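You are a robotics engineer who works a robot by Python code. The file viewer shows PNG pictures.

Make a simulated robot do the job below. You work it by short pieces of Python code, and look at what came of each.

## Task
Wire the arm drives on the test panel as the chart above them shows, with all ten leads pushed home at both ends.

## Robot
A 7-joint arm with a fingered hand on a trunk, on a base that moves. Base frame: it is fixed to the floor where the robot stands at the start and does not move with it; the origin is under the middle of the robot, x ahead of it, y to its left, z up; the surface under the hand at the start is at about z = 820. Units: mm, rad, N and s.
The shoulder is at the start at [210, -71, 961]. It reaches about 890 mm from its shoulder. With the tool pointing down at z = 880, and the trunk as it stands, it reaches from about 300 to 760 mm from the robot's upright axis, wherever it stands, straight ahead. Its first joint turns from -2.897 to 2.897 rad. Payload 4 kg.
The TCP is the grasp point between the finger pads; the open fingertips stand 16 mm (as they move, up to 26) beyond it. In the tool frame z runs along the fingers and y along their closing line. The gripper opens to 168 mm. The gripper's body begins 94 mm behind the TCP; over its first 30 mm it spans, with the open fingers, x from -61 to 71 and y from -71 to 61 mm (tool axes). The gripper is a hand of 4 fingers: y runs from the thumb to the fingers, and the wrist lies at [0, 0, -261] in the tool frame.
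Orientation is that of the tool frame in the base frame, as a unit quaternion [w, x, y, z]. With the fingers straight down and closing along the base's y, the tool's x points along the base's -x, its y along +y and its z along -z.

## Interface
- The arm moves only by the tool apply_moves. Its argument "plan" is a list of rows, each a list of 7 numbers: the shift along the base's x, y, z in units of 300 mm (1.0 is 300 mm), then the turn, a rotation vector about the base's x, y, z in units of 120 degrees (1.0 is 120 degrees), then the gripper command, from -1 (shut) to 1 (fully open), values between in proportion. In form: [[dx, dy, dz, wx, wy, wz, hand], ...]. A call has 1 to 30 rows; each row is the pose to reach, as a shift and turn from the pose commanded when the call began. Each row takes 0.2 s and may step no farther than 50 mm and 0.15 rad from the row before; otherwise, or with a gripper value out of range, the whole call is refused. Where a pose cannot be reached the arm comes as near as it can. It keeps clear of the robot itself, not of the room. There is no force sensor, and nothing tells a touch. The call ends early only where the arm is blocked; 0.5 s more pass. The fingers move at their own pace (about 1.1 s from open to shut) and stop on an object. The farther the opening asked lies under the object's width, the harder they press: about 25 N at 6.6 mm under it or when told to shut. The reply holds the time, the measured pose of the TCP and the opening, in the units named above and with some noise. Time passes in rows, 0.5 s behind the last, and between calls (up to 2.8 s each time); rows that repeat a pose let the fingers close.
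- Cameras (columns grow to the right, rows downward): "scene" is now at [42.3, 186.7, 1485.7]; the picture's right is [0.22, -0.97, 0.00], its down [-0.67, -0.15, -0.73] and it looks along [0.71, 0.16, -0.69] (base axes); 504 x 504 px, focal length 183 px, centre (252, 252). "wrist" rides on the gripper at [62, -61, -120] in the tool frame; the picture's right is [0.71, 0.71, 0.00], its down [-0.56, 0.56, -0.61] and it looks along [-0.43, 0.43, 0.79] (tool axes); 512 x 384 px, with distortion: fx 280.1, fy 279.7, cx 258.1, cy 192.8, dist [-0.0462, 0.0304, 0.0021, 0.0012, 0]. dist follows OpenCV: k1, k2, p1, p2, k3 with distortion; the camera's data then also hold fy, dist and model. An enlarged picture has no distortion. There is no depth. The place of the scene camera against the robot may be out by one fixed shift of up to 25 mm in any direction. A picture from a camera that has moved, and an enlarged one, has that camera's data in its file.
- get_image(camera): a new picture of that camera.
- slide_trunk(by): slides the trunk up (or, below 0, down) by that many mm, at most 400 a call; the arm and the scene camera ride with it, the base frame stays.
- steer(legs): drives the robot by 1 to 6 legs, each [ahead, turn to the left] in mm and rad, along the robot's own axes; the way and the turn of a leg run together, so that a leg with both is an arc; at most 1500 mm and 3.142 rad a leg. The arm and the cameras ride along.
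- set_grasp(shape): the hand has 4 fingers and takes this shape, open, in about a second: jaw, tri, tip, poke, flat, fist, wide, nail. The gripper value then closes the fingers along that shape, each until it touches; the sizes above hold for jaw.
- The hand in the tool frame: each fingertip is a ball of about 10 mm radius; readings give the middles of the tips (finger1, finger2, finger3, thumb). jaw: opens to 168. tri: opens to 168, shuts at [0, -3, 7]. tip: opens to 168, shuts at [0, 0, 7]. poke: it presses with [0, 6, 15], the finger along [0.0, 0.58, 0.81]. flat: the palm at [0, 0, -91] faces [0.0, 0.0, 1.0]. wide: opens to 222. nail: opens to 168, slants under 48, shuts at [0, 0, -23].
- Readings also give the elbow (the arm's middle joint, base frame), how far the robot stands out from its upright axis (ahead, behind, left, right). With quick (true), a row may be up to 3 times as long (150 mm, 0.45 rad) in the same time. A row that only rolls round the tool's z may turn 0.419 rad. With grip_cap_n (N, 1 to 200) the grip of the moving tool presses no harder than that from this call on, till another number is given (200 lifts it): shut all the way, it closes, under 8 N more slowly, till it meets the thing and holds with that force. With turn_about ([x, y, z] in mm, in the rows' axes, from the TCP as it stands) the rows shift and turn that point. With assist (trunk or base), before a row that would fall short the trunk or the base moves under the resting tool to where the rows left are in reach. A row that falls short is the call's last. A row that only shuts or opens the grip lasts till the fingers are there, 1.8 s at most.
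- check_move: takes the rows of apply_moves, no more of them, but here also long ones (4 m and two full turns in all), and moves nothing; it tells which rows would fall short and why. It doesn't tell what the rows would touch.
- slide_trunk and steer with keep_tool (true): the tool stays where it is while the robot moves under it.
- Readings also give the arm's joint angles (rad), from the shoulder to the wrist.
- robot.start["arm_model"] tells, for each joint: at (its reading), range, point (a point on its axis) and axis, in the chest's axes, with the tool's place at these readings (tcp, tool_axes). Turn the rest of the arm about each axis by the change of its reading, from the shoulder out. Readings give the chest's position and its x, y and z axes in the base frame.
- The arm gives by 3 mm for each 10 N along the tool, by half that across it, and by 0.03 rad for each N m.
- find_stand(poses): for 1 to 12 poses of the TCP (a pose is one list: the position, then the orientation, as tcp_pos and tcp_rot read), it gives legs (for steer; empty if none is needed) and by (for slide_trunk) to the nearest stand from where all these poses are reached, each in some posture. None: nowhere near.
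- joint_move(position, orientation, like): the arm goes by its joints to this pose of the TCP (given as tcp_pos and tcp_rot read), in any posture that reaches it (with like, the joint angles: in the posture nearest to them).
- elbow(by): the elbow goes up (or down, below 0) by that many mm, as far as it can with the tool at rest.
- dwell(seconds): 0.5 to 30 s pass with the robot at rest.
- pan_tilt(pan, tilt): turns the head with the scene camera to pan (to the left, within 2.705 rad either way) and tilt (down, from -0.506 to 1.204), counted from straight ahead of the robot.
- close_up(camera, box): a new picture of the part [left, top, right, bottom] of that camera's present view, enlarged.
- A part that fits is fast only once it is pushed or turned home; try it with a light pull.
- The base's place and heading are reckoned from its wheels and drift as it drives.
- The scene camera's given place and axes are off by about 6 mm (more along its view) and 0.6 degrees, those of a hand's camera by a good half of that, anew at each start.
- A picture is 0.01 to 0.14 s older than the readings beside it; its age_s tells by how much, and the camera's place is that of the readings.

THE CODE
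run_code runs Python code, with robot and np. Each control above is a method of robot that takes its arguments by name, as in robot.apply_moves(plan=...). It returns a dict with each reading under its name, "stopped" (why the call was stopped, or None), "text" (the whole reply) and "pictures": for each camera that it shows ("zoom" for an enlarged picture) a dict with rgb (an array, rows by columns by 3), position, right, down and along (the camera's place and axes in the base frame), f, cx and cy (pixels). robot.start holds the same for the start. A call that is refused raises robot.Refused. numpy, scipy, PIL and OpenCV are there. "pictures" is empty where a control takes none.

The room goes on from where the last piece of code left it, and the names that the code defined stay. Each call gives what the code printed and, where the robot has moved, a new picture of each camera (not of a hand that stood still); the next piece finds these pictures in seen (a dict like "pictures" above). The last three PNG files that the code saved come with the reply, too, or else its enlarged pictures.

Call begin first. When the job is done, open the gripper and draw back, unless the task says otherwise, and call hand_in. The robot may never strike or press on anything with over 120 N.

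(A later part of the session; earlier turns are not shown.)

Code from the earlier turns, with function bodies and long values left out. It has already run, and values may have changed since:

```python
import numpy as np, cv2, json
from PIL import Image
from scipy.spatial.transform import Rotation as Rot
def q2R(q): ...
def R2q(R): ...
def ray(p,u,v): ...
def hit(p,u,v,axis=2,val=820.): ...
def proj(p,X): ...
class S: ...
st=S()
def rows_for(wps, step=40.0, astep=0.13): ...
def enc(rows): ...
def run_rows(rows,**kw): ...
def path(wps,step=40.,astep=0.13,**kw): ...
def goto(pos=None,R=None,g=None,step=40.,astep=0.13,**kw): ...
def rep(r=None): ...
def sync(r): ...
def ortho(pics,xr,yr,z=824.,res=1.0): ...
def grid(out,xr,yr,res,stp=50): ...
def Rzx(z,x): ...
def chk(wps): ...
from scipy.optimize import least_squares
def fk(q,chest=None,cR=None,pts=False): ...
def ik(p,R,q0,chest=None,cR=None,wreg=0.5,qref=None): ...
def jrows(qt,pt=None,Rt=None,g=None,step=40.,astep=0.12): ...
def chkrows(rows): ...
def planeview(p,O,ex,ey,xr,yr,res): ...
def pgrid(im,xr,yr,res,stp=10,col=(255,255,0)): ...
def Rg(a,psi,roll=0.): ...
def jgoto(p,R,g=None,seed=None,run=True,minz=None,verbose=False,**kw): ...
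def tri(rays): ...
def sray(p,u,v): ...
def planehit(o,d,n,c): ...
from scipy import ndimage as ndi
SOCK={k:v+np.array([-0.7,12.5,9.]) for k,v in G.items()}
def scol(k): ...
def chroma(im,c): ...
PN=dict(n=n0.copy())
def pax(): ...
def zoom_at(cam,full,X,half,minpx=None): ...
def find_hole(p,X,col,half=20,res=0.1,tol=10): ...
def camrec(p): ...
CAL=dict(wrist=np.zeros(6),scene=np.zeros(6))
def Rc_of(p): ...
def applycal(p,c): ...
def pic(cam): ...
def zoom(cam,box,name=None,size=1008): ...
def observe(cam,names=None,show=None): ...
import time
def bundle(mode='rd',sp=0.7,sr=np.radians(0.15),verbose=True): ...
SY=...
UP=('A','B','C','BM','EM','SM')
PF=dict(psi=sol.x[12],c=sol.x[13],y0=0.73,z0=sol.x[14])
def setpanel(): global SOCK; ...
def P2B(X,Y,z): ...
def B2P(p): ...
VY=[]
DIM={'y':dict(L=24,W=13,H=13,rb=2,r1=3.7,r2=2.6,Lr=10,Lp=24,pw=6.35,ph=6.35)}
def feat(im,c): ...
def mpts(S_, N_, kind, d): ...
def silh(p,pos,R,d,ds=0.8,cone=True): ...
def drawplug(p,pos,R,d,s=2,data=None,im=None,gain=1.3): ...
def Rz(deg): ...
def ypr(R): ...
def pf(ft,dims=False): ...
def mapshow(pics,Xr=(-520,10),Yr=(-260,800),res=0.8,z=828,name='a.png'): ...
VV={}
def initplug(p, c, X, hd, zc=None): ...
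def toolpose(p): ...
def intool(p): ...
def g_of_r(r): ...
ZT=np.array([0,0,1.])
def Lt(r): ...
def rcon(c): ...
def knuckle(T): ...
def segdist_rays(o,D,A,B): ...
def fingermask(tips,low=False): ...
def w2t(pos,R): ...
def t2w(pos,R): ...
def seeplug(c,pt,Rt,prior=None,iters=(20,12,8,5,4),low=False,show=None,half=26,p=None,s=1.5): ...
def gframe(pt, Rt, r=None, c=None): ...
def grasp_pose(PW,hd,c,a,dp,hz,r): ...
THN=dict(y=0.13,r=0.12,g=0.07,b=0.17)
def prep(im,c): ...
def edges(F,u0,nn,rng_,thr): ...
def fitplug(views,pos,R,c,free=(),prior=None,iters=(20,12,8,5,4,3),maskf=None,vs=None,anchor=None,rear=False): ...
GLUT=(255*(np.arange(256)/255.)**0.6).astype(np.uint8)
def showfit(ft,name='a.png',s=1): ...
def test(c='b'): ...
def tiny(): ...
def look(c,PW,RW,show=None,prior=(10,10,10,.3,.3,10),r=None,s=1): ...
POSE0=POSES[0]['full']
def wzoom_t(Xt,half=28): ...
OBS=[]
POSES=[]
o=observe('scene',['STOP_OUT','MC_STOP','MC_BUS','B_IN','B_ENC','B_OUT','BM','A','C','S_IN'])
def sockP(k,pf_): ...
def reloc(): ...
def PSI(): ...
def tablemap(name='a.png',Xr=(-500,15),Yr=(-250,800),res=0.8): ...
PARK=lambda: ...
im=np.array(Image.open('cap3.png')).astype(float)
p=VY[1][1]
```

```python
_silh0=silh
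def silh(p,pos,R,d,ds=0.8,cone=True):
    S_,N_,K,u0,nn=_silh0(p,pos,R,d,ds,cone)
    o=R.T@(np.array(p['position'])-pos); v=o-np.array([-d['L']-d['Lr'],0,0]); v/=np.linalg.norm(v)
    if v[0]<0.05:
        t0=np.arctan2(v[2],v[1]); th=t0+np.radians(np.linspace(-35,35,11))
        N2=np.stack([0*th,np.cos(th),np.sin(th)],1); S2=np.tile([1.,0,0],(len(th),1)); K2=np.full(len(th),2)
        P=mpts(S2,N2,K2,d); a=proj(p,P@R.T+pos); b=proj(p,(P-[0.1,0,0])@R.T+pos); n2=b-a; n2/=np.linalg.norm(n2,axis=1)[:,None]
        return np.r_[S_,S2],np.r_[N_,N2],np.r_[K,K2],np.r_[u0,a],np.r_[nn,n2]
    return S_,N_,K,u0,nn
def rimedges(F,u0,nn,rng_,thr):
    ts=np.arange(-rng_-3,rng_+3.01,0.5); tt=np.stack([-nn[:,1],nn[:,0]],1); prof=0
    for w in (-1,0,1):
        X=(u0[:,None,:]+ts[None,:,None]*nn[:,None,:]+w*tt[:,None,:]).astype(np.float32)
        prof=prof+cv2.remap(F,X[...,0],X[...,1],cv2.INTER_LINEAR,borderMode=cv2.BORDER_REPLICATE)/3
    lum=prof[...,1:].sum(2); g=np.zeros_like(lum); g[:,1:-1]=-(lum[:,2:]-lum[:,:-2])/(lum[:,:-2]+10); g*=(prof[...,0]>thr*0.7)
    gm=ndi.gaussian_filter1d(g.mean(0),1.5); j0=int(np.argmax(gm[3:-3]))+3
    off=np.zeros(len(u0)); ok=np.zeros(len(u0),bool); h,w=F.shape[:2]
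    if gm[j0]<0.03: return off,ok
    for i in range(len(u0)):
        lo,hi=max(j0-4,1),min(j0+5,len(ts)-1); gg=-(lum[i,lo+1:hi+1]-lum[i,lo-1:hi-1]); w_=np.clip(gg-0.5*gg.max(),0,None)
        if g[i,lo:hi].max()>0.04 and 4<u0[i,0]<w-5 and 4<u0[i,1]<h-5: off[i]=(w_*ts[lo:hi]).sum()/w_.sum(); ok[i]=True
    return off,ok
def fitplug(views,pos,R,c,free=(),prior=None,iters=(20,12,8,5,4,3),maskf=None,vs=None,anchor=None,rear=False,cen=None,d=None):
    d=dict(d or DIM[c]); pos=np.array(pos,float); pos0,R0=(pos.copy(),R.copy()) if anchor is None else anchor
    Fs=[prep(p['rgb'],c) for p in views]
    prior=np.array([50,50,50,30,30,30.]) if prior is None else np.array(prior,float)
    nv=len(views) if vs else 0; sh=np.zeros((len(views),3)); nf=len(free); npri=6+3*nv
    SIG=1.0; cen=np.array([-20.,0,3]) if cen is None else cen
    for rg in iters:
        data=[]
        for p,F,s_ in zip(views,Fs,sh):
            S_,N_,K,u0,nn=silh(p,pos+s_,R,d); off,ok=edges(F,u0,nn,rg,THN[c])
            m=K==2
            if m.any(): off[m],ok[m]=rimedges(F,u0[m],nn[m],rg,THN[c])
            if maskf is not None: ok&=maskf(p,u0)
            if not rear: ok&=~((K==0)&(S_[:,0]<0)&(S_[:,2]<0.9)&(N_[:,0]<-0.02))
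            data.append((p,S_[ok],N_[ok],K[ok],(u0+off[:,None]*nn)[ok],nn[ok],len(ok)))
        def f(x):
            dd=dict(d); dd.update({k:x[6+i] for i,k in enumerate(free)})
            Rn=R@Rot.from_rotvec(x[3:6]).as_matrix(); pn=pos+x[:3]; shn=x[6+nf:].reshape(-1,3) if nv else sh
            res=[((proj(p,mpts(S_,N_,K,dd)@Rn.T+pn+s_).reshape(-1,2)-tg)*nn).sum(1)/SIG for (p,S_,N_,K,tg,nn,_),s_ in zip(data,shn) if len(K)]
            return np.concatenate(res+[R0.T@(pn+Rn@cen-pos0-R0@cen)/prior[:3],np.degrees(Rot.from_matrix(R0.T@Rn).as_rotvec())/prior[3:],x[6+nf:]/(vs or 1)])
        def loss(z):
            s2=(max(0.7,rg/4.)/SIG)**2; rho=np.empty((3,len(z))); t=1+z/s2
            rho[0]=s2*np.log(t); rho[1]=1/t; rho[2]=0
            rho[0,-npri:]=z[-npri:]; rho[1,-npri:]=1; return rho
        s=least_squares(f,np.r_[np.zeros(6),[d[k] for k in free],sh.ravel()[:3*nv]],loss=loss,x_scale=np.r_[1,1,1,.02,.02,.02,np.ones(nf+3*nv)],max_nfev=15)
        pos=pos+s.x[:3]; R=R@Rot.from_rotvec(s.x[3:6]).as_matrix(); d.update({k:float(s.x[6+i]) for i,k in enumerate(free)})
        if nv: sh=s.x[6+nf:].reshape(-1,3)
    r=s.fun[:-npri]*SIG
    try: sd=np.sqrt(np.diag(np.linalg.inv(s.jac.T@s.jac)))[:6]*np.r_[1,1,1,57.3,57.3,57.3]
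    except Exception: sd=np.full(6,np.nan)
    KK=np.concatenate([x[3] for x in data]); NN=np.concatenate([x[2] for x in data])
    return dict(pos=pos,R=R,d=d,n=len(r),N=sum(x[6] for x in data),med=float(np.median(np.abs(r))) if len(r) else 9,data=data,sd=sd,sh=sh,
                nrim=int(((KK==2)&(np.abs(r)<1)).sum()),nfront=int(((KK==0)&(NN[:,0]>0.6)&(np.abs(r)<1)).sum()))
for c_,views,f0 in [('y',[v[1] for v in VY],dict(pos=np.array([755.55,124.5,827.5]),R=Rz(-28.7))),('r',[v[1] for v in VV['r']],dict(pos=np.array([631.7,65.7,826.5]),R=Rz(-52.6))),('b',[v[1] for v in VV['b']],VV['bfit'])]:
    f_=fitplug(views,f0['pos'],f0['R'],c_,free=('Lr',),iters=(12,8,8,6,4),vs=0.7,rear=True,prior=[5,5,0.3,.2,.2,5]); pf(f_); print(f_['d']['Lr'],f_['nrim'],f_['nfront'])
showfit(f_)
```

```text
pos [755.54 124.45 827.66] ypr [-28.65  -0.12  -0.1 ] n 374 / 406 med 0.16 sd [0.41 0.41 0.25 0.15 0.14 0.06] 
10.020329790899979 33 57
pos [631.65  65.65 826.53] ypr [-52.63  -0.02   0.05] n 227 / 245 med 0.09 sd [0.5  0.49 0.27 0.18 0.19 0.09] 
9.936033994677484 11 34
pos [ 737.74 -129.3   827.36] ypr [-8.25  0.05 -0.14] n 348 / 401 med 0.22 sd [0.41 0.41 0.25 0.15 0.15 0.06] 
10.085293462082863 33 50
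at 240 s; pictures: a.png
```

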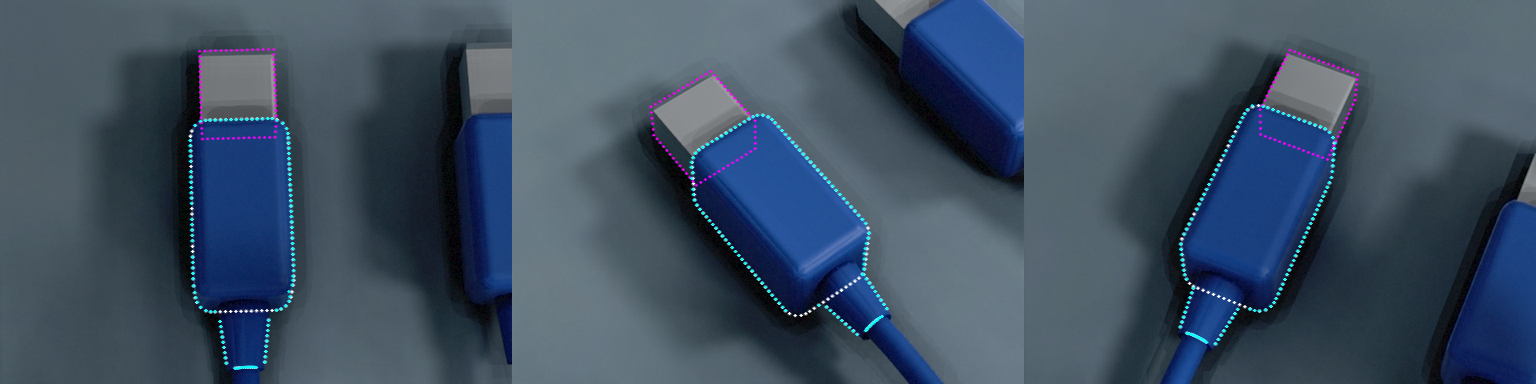

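```python
for c_ in 'yrgb': DIM[c_]['Lr']=10.0
def heading(R): return float(np.degrees(np.arctan2(R[1,0],R[0,0])))
def frommap(c,X,Y,hd):
    P=P2B(X,Y,820+DIM[c]['H']/2)
    best=min(st.map,key=lambda p:np.abs(proj(p,P)-252).max())
    pp,Rp=initplug(best,c,P,hd+PSI())
    ft=fitplug([best],pp,Rp,c,prior=[5,5,0.1,.1,.1,15],iters=(5,4,3,2),rear=True)
    print('map: front at',B2P(ft['pos']),'heading',round(heading(ft['R'])-PSI(),1),'n',ft['n'],'/',ft['N'],'%.2f'%ft['med'])
    return ft['pos'],Rz(heading(ft['R']))
def ropen(c): return 26.8 if c in 'by' else 25.4
def rgrip(c): return 21.6 if c in 'by' else 20.2
def gpose(PW,RW,c,a,dp,hz,r):
    # tips (at opening r) hz above the bench; pinch dp behind the front face once closed
    hd=heading(RW); R=Rg(a,hd); L=np.array(PW)-Rz(hd)[:,0]*dp; Lc=Lt(rgrip(c))-1.1*ZT
    p=L-R@Lc; p[2]=PW[2]-DIM[c]['H']/2+hz-(R@Lt(r))[2]
    return p,R
def measure(c,PW,RW,show=None,blob=False,flat=0.3,low=False,zs=10):
    pt,Rt=w2t(PW,RW); d=DIM[c]
    p=wzoom_t(pt+Rt[:,0]*((d['Lp']-d['L']-d['Lr'])/2 if not blob else -14),max(34 if blob else 27,(d['Lp']+38)/2+3))
    if blob:
        pw=dict(p); pw['position']=st.pos+st.R@p['position']
        for k in('right','down','along'): pw[k]=st.R@p[k]
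        pt,Rt=w2t(*initplug(pw,c,PW-RW[:,0]*14,heading(RW),PW[2]))
    ft=fitplug([p],pt,Rt,c,prior=[10,10,zs,flat,flat,15],iters=(25,15,8,5,4),maskf=fingermask(st.last['fingertips'],low))
    if show: showfit(ft,show,1)
    P,R=t2w(ft['pos'],ft['R'])
    print(' plug',B2P(P),'ypr',ypr(R)-[PSI(),0,0],'n',ft['n'],'rim',ft['nrim'],'front',ft['nfront'],'%.2f'%ft['med'],'| read-cmd',np.array(st.last['tcp_pos'])-st.pos)
    ft['P'],ft['RW']=P,R; return ft
def approach(c,PW,RW,a=55,dp=21,via=True):
    ro=ropen(c); p,R=gpose(PW,RW,c,a,dp,45,ro)
    if via:
        if jgoto(p+[0,0,50],R,g=g_of_r(ro),minz=900) is None: return None
    t=chk([(p,R,None),(p-[0,0,38],R,None)])
    if not t.startswith('every'): print(t[:300]); return None
    goto(p,R,g_of_r(ro),step=25)
    ft=measure(c,PW,RW,blob=True,zs=2); PW,RW=ft['P'],Rz(heading(ft['RW']))
    goto(*gpose(PW,RW,c,a,dp,21,ro),step=15)
    ft=measure(c,PW,RW,'a.png',zs=2); st.pl=dict(c=c,P=ft['P'],R=Rz(heading(ft['RW'])),a=a,dp=dp); return ft
PW,RW=frommap('b',-88,529,22)
ft=approach('b',PW,RW); rep()
```

```text
map: front at [-76.62 533.86 827.55] heading 26.7 n 121 / 129 0.14
 plug [-76.89 532.77 828.86] ypr [26.16  0.1   0.01] n 101 rim 11 front 17 0.28 | read-cmd [ 0.74  0.13 -2.02]
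 plug [-77.94 532.9  827.8 ] ypr [26.17  0.11 -0.04] n 74 rim 11 front 16 0.33 | read-cmd [1.42 0.79 0.16]
t 246.4 tcp [778.1, 579.9, 861.9] err [1.42 0.79 0.16] rerr(deg) [ 0.16  0.04 -0.12] open 34.6 q [0.934, -1.429, 0.906, 1.251, 0.038, 0.023, 2.384] elbow [372.9, 339.2, 1140.2]
at 246 s; pictures: scene, wrist, a.png
```

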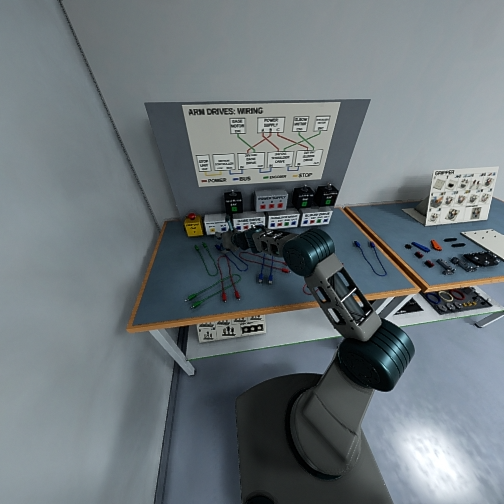

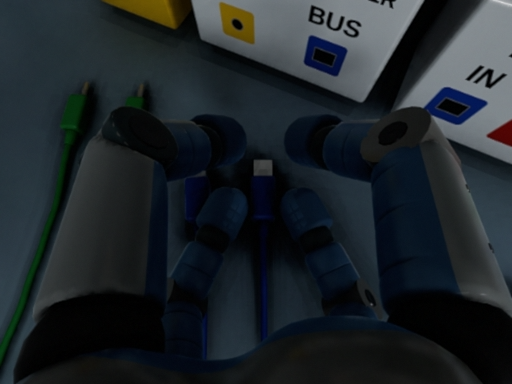

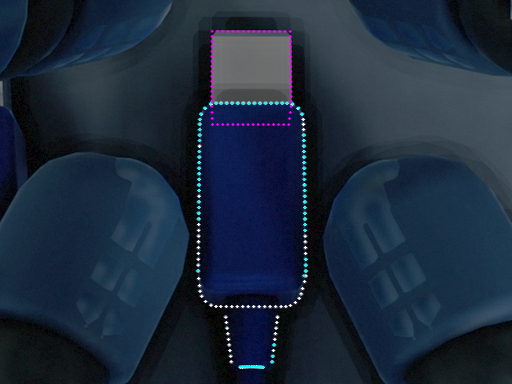

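```python
def inhand(show=None,prior=(3,3,0.7,3,8,10),upd=True,pr=True,iters=(15,10,6,4,3)):
    c=st.pl['c']; pt,Rt=st.pl['pt'],st.pl['Rt']; d=DIM[c]
    p=wzoom_t(pt+Rt[:,0]*((min(d['Lp'],16)-38)/2),31)
    ft=fitplug([p],pt,Rt,c,prior=prior,iters=iters,maskf=fingermask(st.last['fingertips'],True),anchor=st.pl.get('anchor'),d=st.pl.get('d'))
    if show: showfit(ft,show,1.5)
    L,e=gframe(ft['pos'],ft['R']); P,R=t2w(ft['pos'],ft['R'])
    if pr: print(' in hand: pinch',L,'tilt,yaw,roll',e,'| tip',B2P(P+R[:,0]*d['Lp']),'ypr',ypr(R)-[PSI(),0,0],'n',ft['n'],'rim',ft['nrim'],'front',ft['nfront'],'%.2f'%ft['med'],'| read-cmd',np.array(st.last['tcp_pos'])-st.pos)
    if upd: st.pl['pt'],st.pl['Rt']=ft['pos'],ft['R']
    return ft
def grab(cap=3,press=2.0):
    pl=st.pl; c=pl['c']; ro=ropen(c)
    p,R=gpose(pl['P'],pl['R'],c,pl['a'],pl['dp'],9.4,ro)
    path([(p+[0,0,3],R,None,8),(p-[0,0,press],R,None,3)])
    print(' down: read-cmd',np.array(st.last['tcp_pos'])-st.pos)
    path([(p-[0,0,press+1.5],R,-1)],grip_cap_n=cap); st.last=robot.dwell(seconds=1.0)
    print(' shut:',st.last['opening'],st.last['fingertips'],'read-cmd',np.array(st.last['tcp_pos'])-st.pos)
    pl['pt'],pl['Rt']=R.T@(pl['P']-(p-[0,0,1.5])),R.T@pl['R']; pl.pop('anchor',None)
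    ft=inhand('a.png',prior=(5,5,3,0.3,0.3,10)); pl['anchor']=(ft['pos'],ft['R']); return ft
ft=grab()
goto(st.pos+[0,0,12],step=4); st.last=robot.dwell(seconds=0.5); print(st.last['fingertips']); ft=inhand('b.png')
```

```text
down: read-cmd [1.37 0.93 1.62]
 shut: 0.0 [[11.9, -0.5, 11.4], [-0.2, 22.3, 6.0], [-23.1, 0.0, 5.5], [0.2, -7.8, 11.2]] read-cmd [1.27 0.33 2.02]
 in hand: pinch [-22.69  -0.36   3.67] tilt,yaw,roll [55.01  3.33 -0.02] | tip [-67.32 541.16 825.4 ] ypr [29.5   0.01 -0.02] n 25 rim 11 front 0 0.30 | read-cmd [1.27 0.33 2.02]
[[12.5, -0.3, 8.1], [-0.2, 21.0, 7.0], [-21.9, 0.5, 6.1], [0.3, -7.1, 9.0]]
 in hand: pinch [-22.03  -0.69   3.74] tilt,yaw,roll [56.69  2.67 -1.57] | tip [-66.92 540.97 836.44] ypr [28.84  1.69 -1.49] n 24 rim 9 front 0 0.43 | read-cmd [ 0.87  0.33 -1.58]
at 251 s; pictures: scene, wrist, a.png, b.png
```

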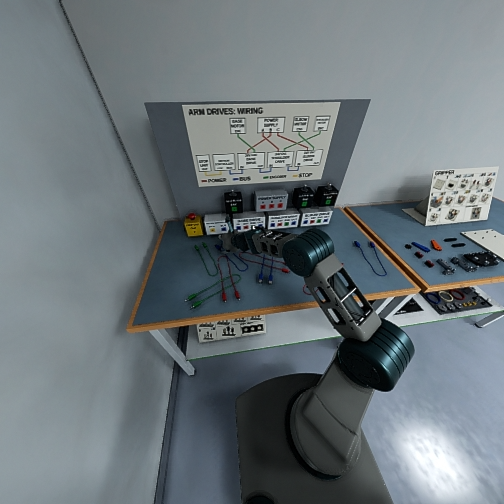

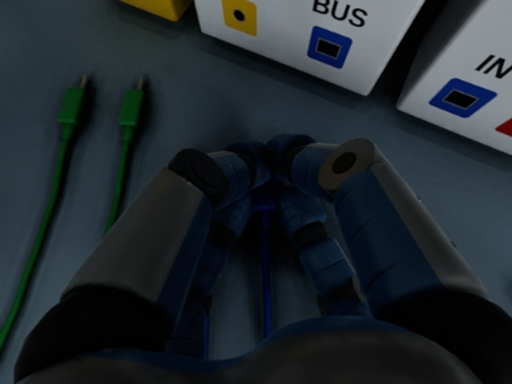

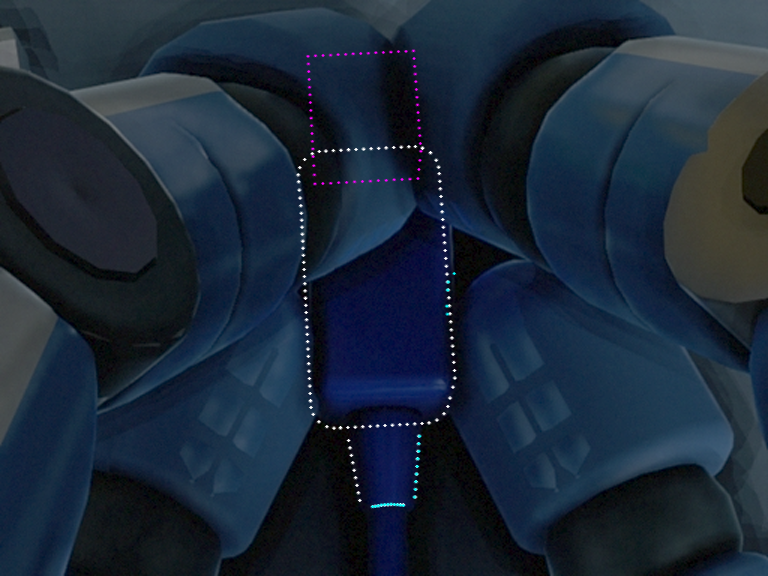

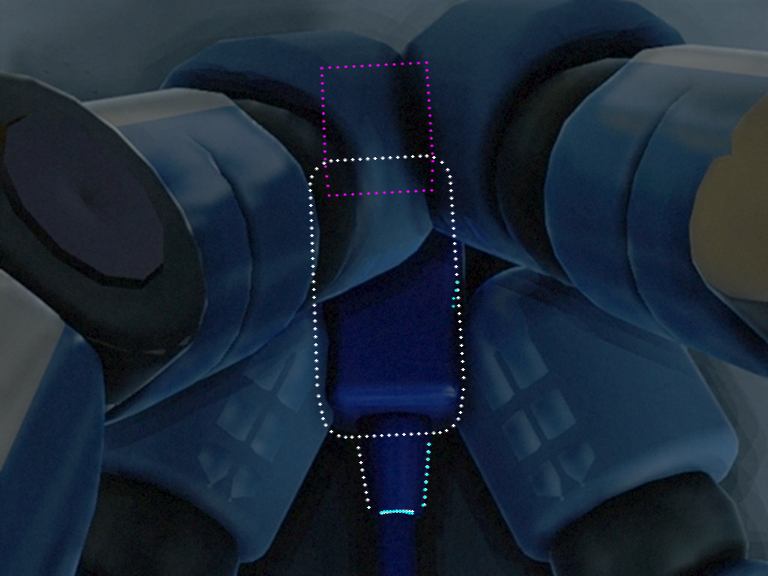

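```python
goto(st.pos+[0,0,-9],step=4); goto(None,None,g_of_r(26.8)); goto(st.pos+[0,0,8],step=4); st.last=robot.dwell(seconds=0.5)
ft=measure('b',st.pl['P'],st.pl['R'],zs=2); st.pl.update(P=ft['P'],R=Rz(heading(ft['RW'])))
def grab(cap=3,press=2.0,under=1.5):
    pl=st.pl; c=pl['c']; ro=ropen(c)
    p,R=gpose(pl['P'],pl['R'],c,pl['a'],pl['dp'],9.4,ro)
    path([(p+[0,0,3],R,None,8),(p-[0,0,press],R,None,3)])
    print(' down: read-cmd',np.array(st.last['tcp_pos'])-st.pos)
    path([(p-[0,0,press+1.5],R,g_of_r(rgrip(c)-under))],grip_cap_n=cap); st.last=robot.dwell(seconds=1.0)
    print(' shut:',st.last['opening'],st.last['fingertips'],'read-cmd',np.array(st.last['tcp_pos'])-st.pos)
    pl['pt'],pl['Rt']=R.T@(pl['P']-(p-[0,0,1.5])),R.T@pl['R']; pl.pop('anchor',None)
    ft=inhand('a.png',prior=(5,5,3,0.3,0.3,10)); pl['anchor']=(ft['pos'],ft['R']); return ft
ft=grab()
goto(st.pos+[0,0,12],step=4); st.last=robot.dwell(seconds=0.5); print(st.last['opening'],st.last['fingertips']); ft=inhand('b.png')
```

```text
plug [-78.44 532.94 829.03] ypr [26.72  0.05  0.01] n 84 rim 11 front 17 0.30 | read-cmd [ 1.67  0.83 -0.68]
 down: read-cmd [1.69 1.07 2.09]
 shut: 20.7 [[20.2, -0.2, 7.2], [0.0, 20.6, 7.1], [-21.3, -0.2, 7.4], [-0.7, -19.3, 7.3]] read-cmd [1.89 0.67 0.59]
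 in hand: pinch [-21.13   0.08   3.39] tilt,yaw,roll [55.03  1.66 -0.01] | tip [-66.75 540.16 827.16] ypr [28.38  0.03 -0.01] n 44 rim 11 front 10 0.26 | read-cmd [1.89 0.67 0.59]
21.6 [[20.2, -0.2, 7.2], [0.0, 20.6, 7.1], [-21.3, -0.2, 7.4], [-0.7, -19.3, 7.3]]
 in hand: pinch [-20.57   0.09   2.96] tilt,yaw,roll [54.34  1.44 -0.73] | tip [-67.13 539.76 839.99] ypr [28.16 -0.66 -0.75] n 47 rim 10 front 10 0.24 | read-cmd [ 2.39  1.07 -1.21]
at 259 s; pictures: scene, wrist, a.png, b.png
```

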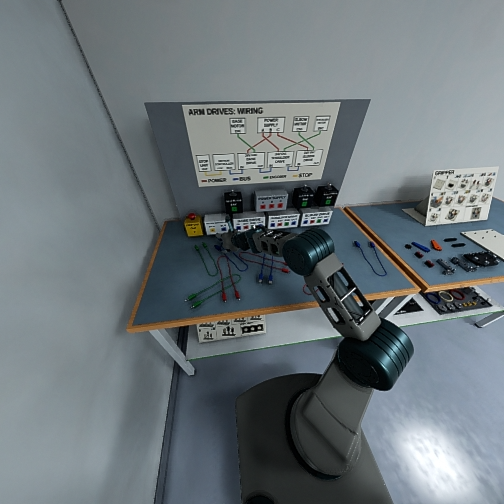

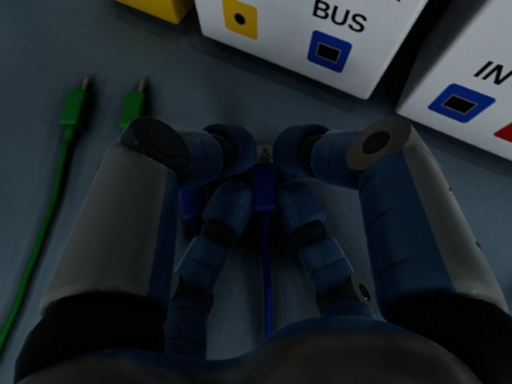

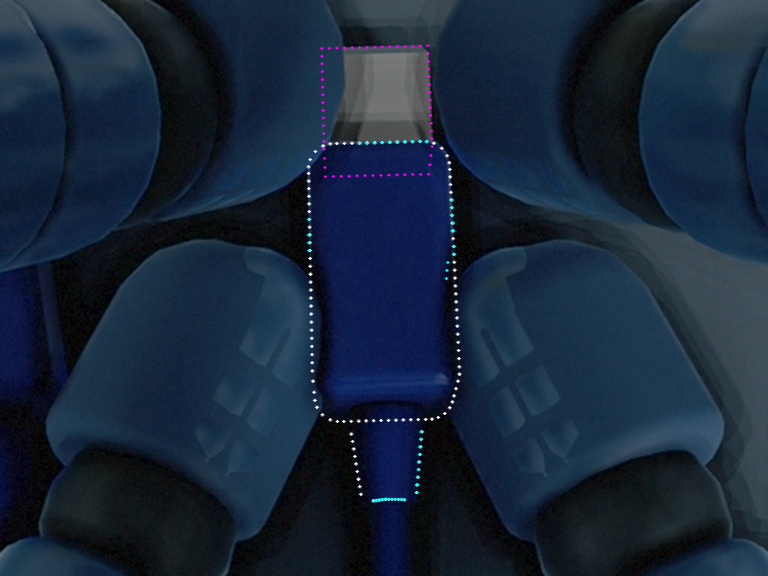

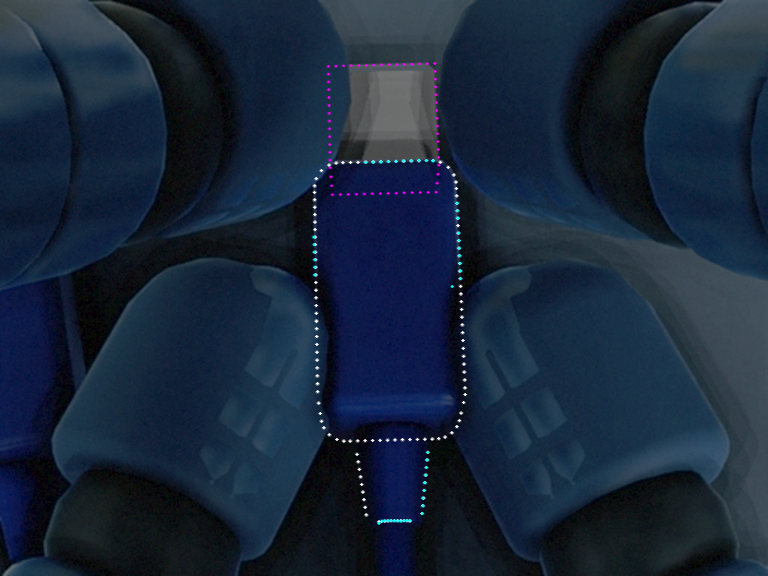

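```python
goto(st.pos+[0,0,-9.5],step=4); goto(None,None,g_of_r(26.8)); goto(st.pos+[0,0,50],step=10)
BOX={'STOP':(['STOP_OUT'],685,0),'MC':(['MC_STOP','MC_BUS'],560,0),'BASE':(['B_IN','B_24','B_ENC','B_OUT'],390,0),'SH':(['S_IN','S_24','S_ENC','S_OUT'],200,0),'EL':(['E_IN','E_24','E_ENC','E_OUT'],10,0),
     'BM':(['BM'],465,1),'PSU':(['A','B','C'],275,1),'EM':(['EM'],100,1),'SM':(['SM'],-30,1)}
TEXSRC={}
def pnp_world(obs,tc,sp=0.7,sr=0.002):
    def f(x):
        res=[]
        for o in obs:
            X=Rot.from_rotvec(-x[3:]).apply(SOCK[o['k']]-tc-x[:3])+tc
            res+=list((proj(applycal(o['cam'],CAL['wrist']),X)-o['uv'])/0.15)
        return np.r_[res,x[:3]/sp,x[3:]/sr]
    s=least_squares(f,np.zeros(6),x_scale='jac'); return s.x,np.sqrt((s.fun[:-6]**2).mean())*0.15
def movecam(p,x,tc):
    q=dict(p); Rr=Rot.from_rotvec(x[3:]).as_matrix(); q['position']=Rr@(p['position']-tc)+tc+x[:3]
    for k in('right','down','along'): q[k]=Rr@p[k]
    return q
for Y,ps,bx in [(640,22,['STOP','MC']),(420,12,['BASE','BM']),(240,4,['SH','PSU']),(40,0,['EL','EM','SM'])]:
    tgt=P2B(-150,Y-150*np.tan(np.radians(ps-4))*0.9,985)
    r=jgoto(tgt,Rg(80,ps),g=1,minz=900)
    if r is None: continue
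    st.last=robot.dwell(seconds=0.5)
    n0_=len(OBS); o=observe('wrist',[k for k in SY if abs(SY[k]-Y)<150]); tc=np.array(st.last['tcp_pos'])
    x,rms=pnp_world(OBS[n0_:],tc); print(Y,list(o),x[:3],np.degrees(x[3:]),rms)
    full=pic('wrist')
    for b in bx:
        ks,yc,up=BOX[b]; half={1:50,2:55,3:66,4:72}[len(ks)]
        p=zoom_at('wrist',full,P2B(0,yc,PF['z0']+118*up+15),half); TEXSRC[b]=movecam(p,x,tc)
n,l,u=pax()
ims=[pgrid(planeview(TEXSRC[b],P2B(0,BOX[b][1],PF['z0']+118*BOX[b][2]),-l,-u,(-100,100),(-70,40),0.4),(-100,100),(-70,40),0.4,20) for b in TEXSRC]
Image.fromarray(np.vstack([np.hstack(ims[i:i+3]) for i in (0,3,6)])).save('a.png')
```

```text
640 ['STOP_OUT', 'MC_STOP', 'MC_BUS'] [-0.04  0.26 -0.96] [-0.03  0.07 -0.  ] 0.08241541881296914
420 ['MC_BUS', 'B_IN', 'B_24', 'B_ENC', 'B_OUT', 'BM', 'A'] [-0.55  0.81  0.13] [-0.08  0.    0.05] 0.11416668147133835
240 ['B_ENC', 'B_OUT', 'A', 'B', 'C', 'S_IN', 'S_24', 'S_ENC', 'S_OUT'] [0.3  0.64 0.4 ] [ 0.08 -0.08 -0.06] 0.1300116421067268
40 ['EM', 'SM', 'S_ENC', 'S_OUT', 'E_IN', 'E_24', 'E_ENC', 'E_OUT'] [-0.33 -0.2  -0.49] [-0.09  0.04  0.02] 0.07831095208482032
at 270 s; pictures: scene, wrist, a.png
```

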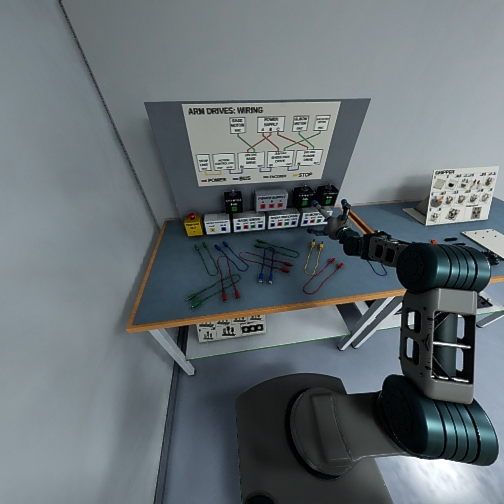

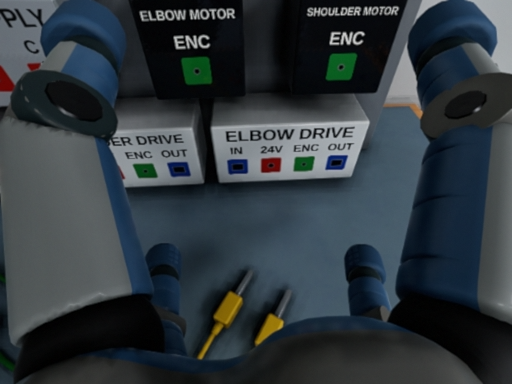

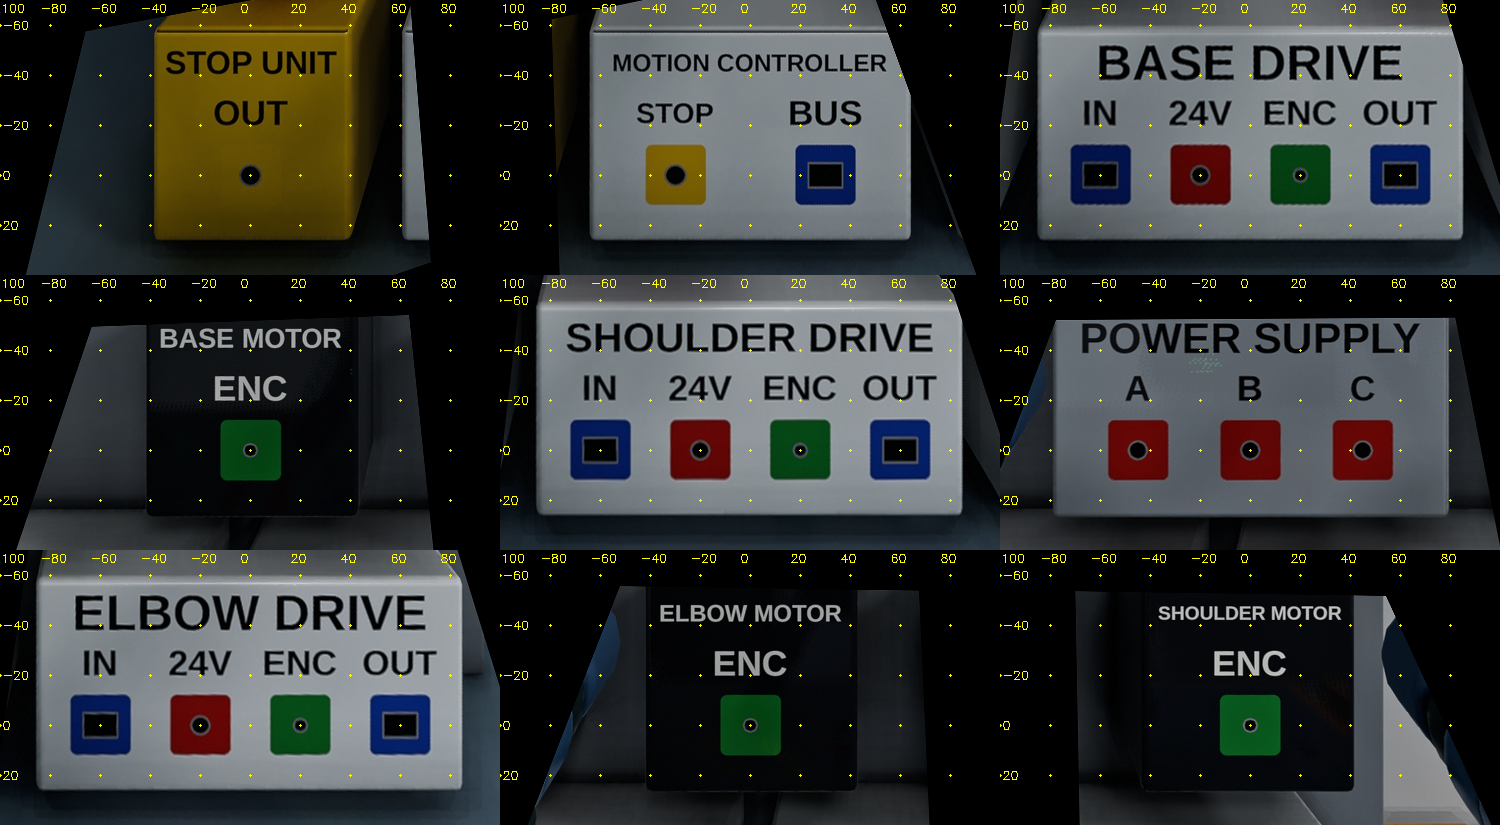

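```python
TR=0.25; TY0,TZ0=750.,185.
TEX=np.zeros((int(220/TR),int(850/TR),3),np.uint8); TM=np.zeros(TEX.shape[:2],bool)
HW={'STOP':37,'MC':62,'BASE':83,'SH':83,'EL':83,'BM':40,'PSU':77,'EM':40,'SM':40}
n,l,u=pax()
for b,(ks,yc,up) in BOX.items():
    p=TEXSRC[b]; dv=np.mean([find_hole(p,SOCK[k],scol(k))[0]['X']-SOCK[k] for k in ks],0)
    im=planeview(p,P2B(0,TY0,PF['z0']+TZ0)+dv,-l,-u,(0,850),(0,220),TR)
    Yg=TY0-np.arange(TEX.shape[1])*TR; Zg=TZ0-np.arange(TEX.shape[0])*TR-118*up
    m=(np.abs(Yg-yc)<HW[b])[None,:]&((Zg>-23)&(Zg<(49.5 if up else 55)))[:,None]
    m&=ndi.binary_erosion(planeview(dict(p,rgb=np.full_like(p['rgb'],255)),P2B(0,TY0,PF['z0']+TZ0)+dv,-l,-u,(0,850),(0,220),TR)[...,0]>250,iterations=3)
    TEX[m]=im[m]; TM|=m; print(b,dv.round(2),end=' ')
def lg(im): return np.log(cv2.GaussianBlur(im.astype(np.float32),(0,0),1.0)+12)
TEXL=lg(TEX)
def handmask(p,tips):
    h,w=p['rgb'].shape[:2]; m=np.zeros((h,w),np.uint8)
    for T in tips:
        T=np.array(T,float); K=knuckle(T); u_=(T-K)/np.linalg.norm(T-K); B=np.r_[T[:2]/np.hypot(*T[:2])*46,-97]
        for A1,A2,rad in ((T-3*u_,K,13.5),(K,K,17),(K,K+(B-K)*0.7,14)):
            for t in np.linspace(0,1,12):
                X=A1+(A2-A1)*t; dz=(X-p['position'])@p['along']
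                if dz>25:
                    uv=proj(p,X)
                    if np.abs(uv).max()<5000: cv2.circle(m,(int(uv[0]),int(uv[1])),int(rad*p['f']/dz*np.linalg.norm(X-p['position'])/dz),1,-1)
    return m
def panel_in_tool():
    # axes (n,l,u) and origin (Y=0, lower socket row) in the tool frame, by the commanded pose
    n,l,u=pax(); return w2t(P2B(0,0,PF['z0']),np.stack([n,l,u],1))
def track(k,show=None,p=None,box=(120,0,400,210),pr=True):
    p=p or intool(zoom('wrist',box)); O,M=panel_in_tool()
    if getattr(st,'dP',None) is not None: O=O+st.R.T@st.dP
    O0,M0=panel_in_tool(); yc=SY[k]; zc=118*(k in UP); Hc=np.array([0,yc,zc]); c0=O+M@Hc; cprior=O0+M0@Hc
    hm=handmask(p,st.last['fingertips']); vp=dict(p,rgb=((1-hm)*255).astype(np.uint8))
    Yr=(min(yc+100,TY0),max(yc-100,TY0-850)); Zr=(min(zc+175 if not zc else zc+60,TZ0),zc-30 if not zc else -30)
    i0,i1=int((TZ0-Zr[0])/TR),int((TZ0-Zr[1])/TR); j0,j1=int((TY0-Yr[0])/TR),int((TY0-Yr[1])/TR)
    T_=TEXL[i0:i1,j0:j1]; Tm=TM[i0:i1,j0:j1]; hs=24
    for sr in (20,6,3):
        O=c0-M@Hc; org=O+M@np.array([0,TY0-j0*TR,TZ0-i0*TR]); ext=((0,(j1-j0)*TR-1e-6),(0,(i1-i0)*TR-1e-6))
        im=planeview(p,org,-M[:,1],-M[:,2],*ext,TR); V=planeview(vp,org,-M[:,1],-M[:,2],*ext,TR)>250; I=lg(im); A=[];B=[];W=[]
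        for i in range(hs+sr,T_.shape[0]-hs-sr,20):
            for j in range(hs+sr,T_.shape[1]-hs-sr,20):
                if not(Tm[i-hs:i+hs,j-hs:j+hs].all() and V[i-hs-2:i+hs+2,j-hs-2:j+hs+2].all()): continue
                t=T_[i-hs:i+hs,j-hs:j+hs]; gy,gx=np.gradient(t.mean(2)); ev=np.linalg.eigvalsh([[np.mean(gx*gx),np.mean(gx*gy)],[np.mean(gx*gy),np.mean(gy*gy)]])
                if ev[0]<8e-4: continue
                cc=cv2.matchTemplate(I[i-hs-sr:i+hs+sr,j-hs-sr:j+hs+sr],t,cv2.TM_CCOEFF_NORMED); _,mx,_,(x,y)=cv2.minMaxLoc(cc)
                if mx<0.85 or x in(0,2*sr) or y in(0,2*sr): continue
                dx=0.5*(cc[y,x-1]-cc[y,x+1])/(cc[y,x-1]-2*mx+cc[y,x+1]); dy=0.5*(cc[y-1,x]-cc[y+1,x])/(cc[y-1,x]-2*mx+cc[y+1,x])
                A.append([0,TY0-(j0+j-.5)*TR,TZ0-(i0+i-.5)*TR]); B.append(proj(p,org-M[:,1]*(j-.5+x+dx-sr)*TR-M[:,2]*(i-.5+y+dy-sr)*TR))
        if len(A)<4: print('track: too few patches',len(A)); return None
        A=np.array(A)-Hc; B=np.array(B)
        def f(x):
            Mn=M0@Rot.from_rotvec(x[3:]).as_matrix()
            return np.r_[((proj(p,A@Mn.T+x[:3])-B)/0.3).ravel(),(x[:3]-cprior)/3,x[3:]/0.003]
        s=least_squares(f,np.r_[c0,Rot.from_matrix(M0.T@M).as_rotvec()],loss='soft_l1',f_scale=1.5,x_scale=np.r_[1,1,1,.01,.01,.01])
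        c0=s.x[:3]; M=M0@Rot.from_rotvec(s.x[3:]).as_matrix()
    sd=np.sqrt(np.diag(M.T@np.linalg.inv(s.jac.T@s.jac)[:3,:3]@M)); st.dP=st.R@(c0-cprior)
    if pr: print(' panel: hole - nominal',M.T@(c0-cprior),'rot',np.degrees(s.x[3:]),'n',len(A),'med px %.2f'%(np.median(np.abs(s.fun[:-6]))*0.3),'sd',sd)
    if show:
        v=GLUT[p['rgb']].copy()
        for b_ in B: cv2.circle(v,(int(b_[0]),int(b_[1])),1,(0,255,255),-1)
        cv2.drawMarker(v,tuple(int(round(a)) for a in proj(p,c0)),(255,0,255),0,12,1); Image.fromarray(v).save(show)
    return dict(c=c0,M=M,p=p,n=len(A),sd=sd)
st.dP=None
t0=time.time(); tr=track('E_24','a.png'); print(time.time()-t0, np.array(st.last['tcp_pos'])-st.pos)
```

```text
STOP [-0.    0.04 -0.03] MC [-0.    0.03  0.02] BASE [-0.01  0.07  0.1 ] SH [-0.01  0.11  0.05] EL [-0.    0.05  0.05] BM [-0.    0.06  0.04] PSU [-0.01  0.09  0.07] EM [-0.    0.04  0.04] SM [-0.    0.07  0.04]  panel: hole - nominal [-0.96 -2.11  1.15] rot [-0.09 -0.23 -0.13] n 458 med px 0.07 sd [0.03 0.01 0.02]
4.533978223800659 [2.67 1.89 0.  ]
at 270 s; pictures: a.png
```

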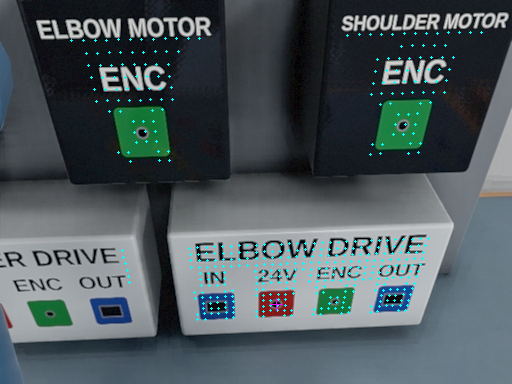

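```python
def Mworld(): n,l,u=pax(); return np.stack([n,l,u],1)
def pose_for(k,s,dy=0,dz=0):
    pl=st.pl; d=DIM[pl['c']]; Mw=Mworld(); R=Mw@pl['Rt'].T
    tip=SOCK[k]+Mw@np.array([-s,dy,dz])+(st.dP if st.dP is not None else 0)
    return tip-R@(pl['pt']+pl['Rt'][:,0]*d['Lp']),R
def relpose(k,show=None,showt=None,upd=True,prior=(3,3,0.7,2,8,10)):
    tr=track(k,showt,pr=False); ft=inhand(None,pr=False,upd=upd,prior=prior); d=DIM[st.pl['c']]
    tip=tr['M'].T@(ft['pos']+ft['R'][:,0]*d['Lp']-tr['c']); e=ypr(tr['M'].T@ft['R']); L,ee=gframe(ft['pos'],ft['R'])
    print(' tip-hole',tip,'ypr',e,'| pinch',L,'n',ft['n'],ft['nrim'],ft['nfront'],'%.2f'%ft['med'],'| panel n',tr['n'],'sd',tr['sd'].round(2),'dP',Mworld().T@st.dP)
    if show:
        p=ft['data'][0][0]; im=drawplug(p,ft['pos'],ft['R'],ft['d'],1.5,ft['data'][0],im=cv2.resize(GLUT[p['rgb']],None,fx=1.5,fy=1.5,interpolation=cv2.INTER_CUBIC))
        cv2.drawMarker(im,tuple(int(round(a*1.5)) for a in proj(p,tr['c'])),(255,255,0),0,12,1); Image.fromarray(im).save(show)
    st.rel=dict(tip=tip,R=tr['M'].T@ft['R'],ft=ft,tr=tr); return st.rel
def servo(s,rot=True,gain=1.0,step=10,dy=0,dz=0,**kw):
    # move so that the measured tip goes to (-s,dy,dz) and the plug is square to the face
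    pl=st.pl; d=DIM[pl['c']]; Mw=Mworld(); rel=st.rel
    tt=pl['pt']+pl['Rt'][:,0]*d['Lp']; tipw=st.pos+st.R@tt
    dR=Mw@rel['R'].T@Mw.T if rot else np.eye(3); R=dR@st.R
    dv=np.array([-s,dy,dz])-rel['tip']; dv[1:]*=gain
    return goto(tipw+Mw@dv-R@tt,R,step=step,**kw)
ft=approach('b',st.pl['P'],st.pl['R']); ft=grab()
goto(st.pos+[0,0,40],step=8); inhand()
st.dP=None; p_,R_=pose_for('B_IN',28); print(chk([(p_+[0,0,10],R_,None),(p_,R_,None)])[:100])
path([(p_+[0,0,10]-PN['n']*15,R_,None,15),(p_,R_,None,10)],astep=0.06)
rel=relpose('B_IN','a.png','b.png')
```

```text
plug [-80.46 531.85 828.1 ] ypr [28.8   0.1   0.51] n 105 rim 11 front 18 0.31 | read-cmd [ 2.79  0.47 -0.21]
 plug [-79.5  532.47 827.82] ypr [28.6   0.11 -0.06] n 77 rim 11 front 16 0.33 | read-cmd [ 1.72  1.41 -0.37]
 down: read-cmd [2.13 0.28 0.7 ]
 shut: 21.7 [[16.4, 0.4, 5.5], [-0.4, 20.6, 6.7], [-21.1, 0.4, 7.0], [-0.2, -18.1, 5.6]] read-cmd [ 1.83 -0.12  1.4 ]
 in hand: pinch [-21.72   0.09   3.52] tilt,yaw,roll [55.01 -0.47  0.  ] | tip [-67.29 538.91 825.83] ypr [28.13  0.01  0.  ] n 30 rim 11 front 3 0.14 | read-cmd [ 1.83 -0.12  1.4 ]
 in hand: pinch [-22.15  -0.05   3.81] tilt,yaw,roll [54.62  1.9   1.09] | tip [-67.69 540.54 865.78] ypr [30.5  -0.38  1.07] n 54 rim 10 front 8 0.25 | read-cmd [ 0.93 -1.32 -0.5 ]
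every row is in reach
fingertips at the last pose, as now bent (base frame): [[831.0, 493.0, 888.0],
 tip-hole [-27.9    0.45   0.16] ypr [-1.15 -0.78 -0.73] | pinch [-22.19  -0.27   4.32] n 50 11 6 0.34 | panel n 176 sd [0.02 0.01 0.03] dP [ 0.09 -1.23  0.27]
at 283 s; pictures: scene, wrist, b.png, a.png
```

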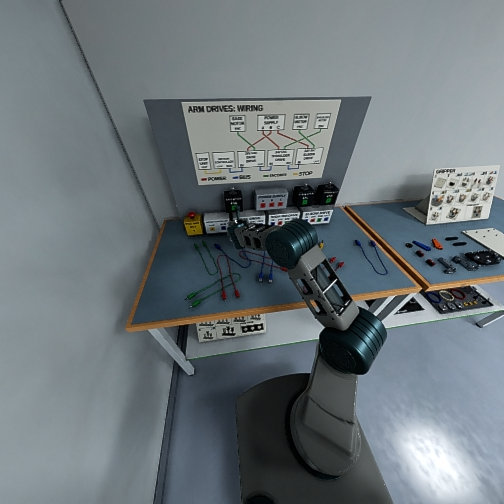

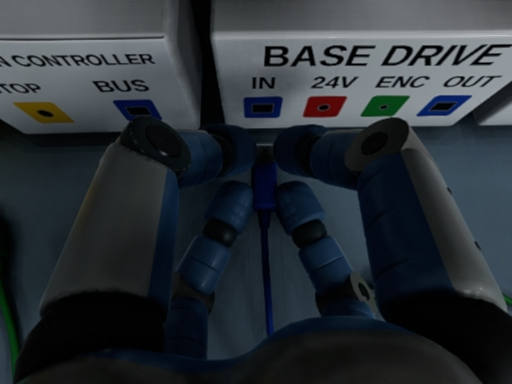

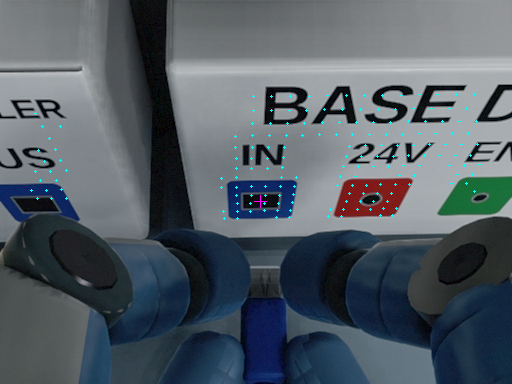

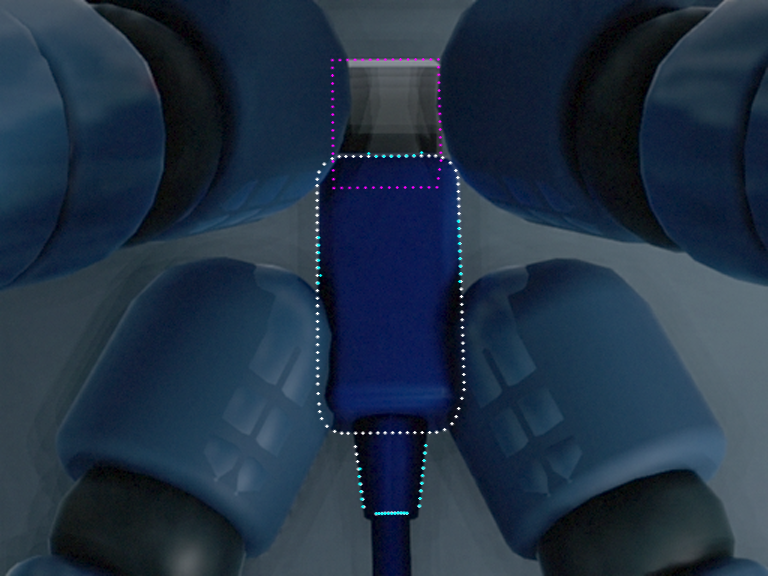

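```python
servo(9); rel=relpose('B_IN')
servo(4); rel=relpose('B_IN')
servo(1.5,rot=False); rel=relpose('B_IN','a.png','b.png')
```

```text
tip-hole [-8.7  -0.38  0.96] ypr [ 1.85 -0.74  0.58] | pinch [-22.34  -0.59   4.53] n 52 11 8 0.25 | panel n 83 sd [0.05 0.03 0.07] dP [-0.38  0.21 -0.12]
 tip-hole [-3.6  -0.76 -0.26] ypr [-1.44  0.18 -1.83] | pinch [-21.83  -0.92   3.93] n 54 11 8 0.16 | panel n 57 sd [0.07 0.05 0.09] dP [-0.63 -0.06  0.26]
 tip-hole [-1.69  0.34 -0.45] ypr [-1.8  -0.36 -1.29] | pinch [-21.91  -0.85   4.18] n 50 11 8 0.33 | panel n 49 sd [0.09 0.06 0.1 ] dP [-0.33 -0.6   0.77]
at 285 s; pictures: scene, wrist, b.png, a.png
```

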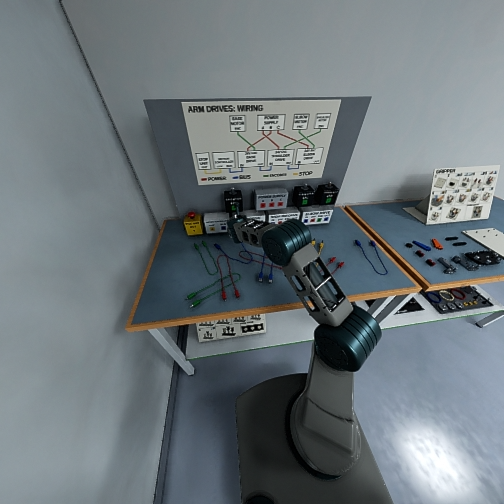

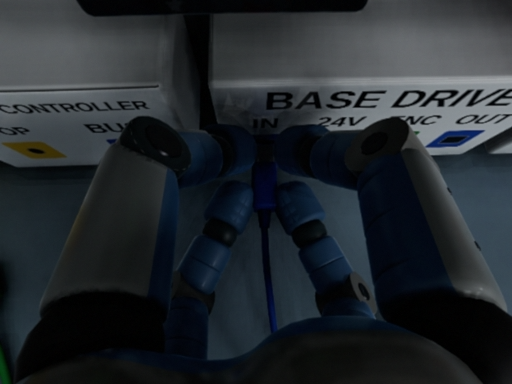

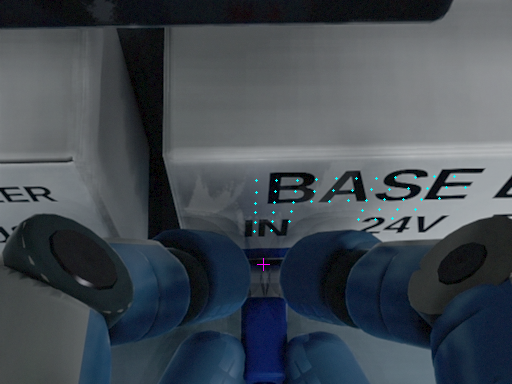

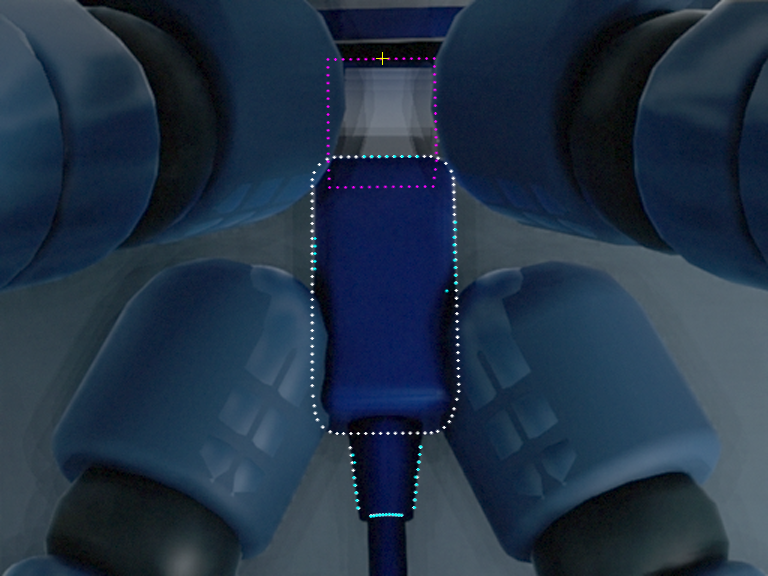

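```python
PR=(3,3,0.7,0.7,8,10)
servo(-2.5,rot=False,step=2,gain=0.7); print(np.array(st.last['tcp_pos'])-st.pos); rel=relpose('B_IN','a.png',prior=PR)
goto(st.pos+PN['n']*3,step=2); print(np.array(st.last['tcp_pos'])-st.pos,st.last['fingertips']); rel=relpose('B_IN','b.png',prior=PR)
```

```text
[ 1.21  0.49 -0.2 ]
 tip-hole [ 1.94  0.24 -0.7 ] ypr [-1.01  0.84 -1.  ] | pinch [-21.61  -0.62   4.67] n 49 11 8 0.21 | panel n 27 sd [0.15 0.12 0.16] dP [-0.13 -0.01  0.59]
[ 0.21 -0.61  0.1 ] [[19.6, -0.2, 7.0], [0.6, 20.5, 7.1], [-19.5, 0.5, 7.6], [-0.1, -19.6, 7.4]]
 tip-hole [ 3.6   0.08 -0.82] ypr [-1.37  1.92 -1.01] | pinch [-20.86  -1.06   3.96] n 49 10 9 0.19 | panel n 16 sd [0.18 0.14 0.2 ] dP [ 0.85 -0.1   0.34]
at 287 s; pictures: scene, wrist, a.png, b.png
```

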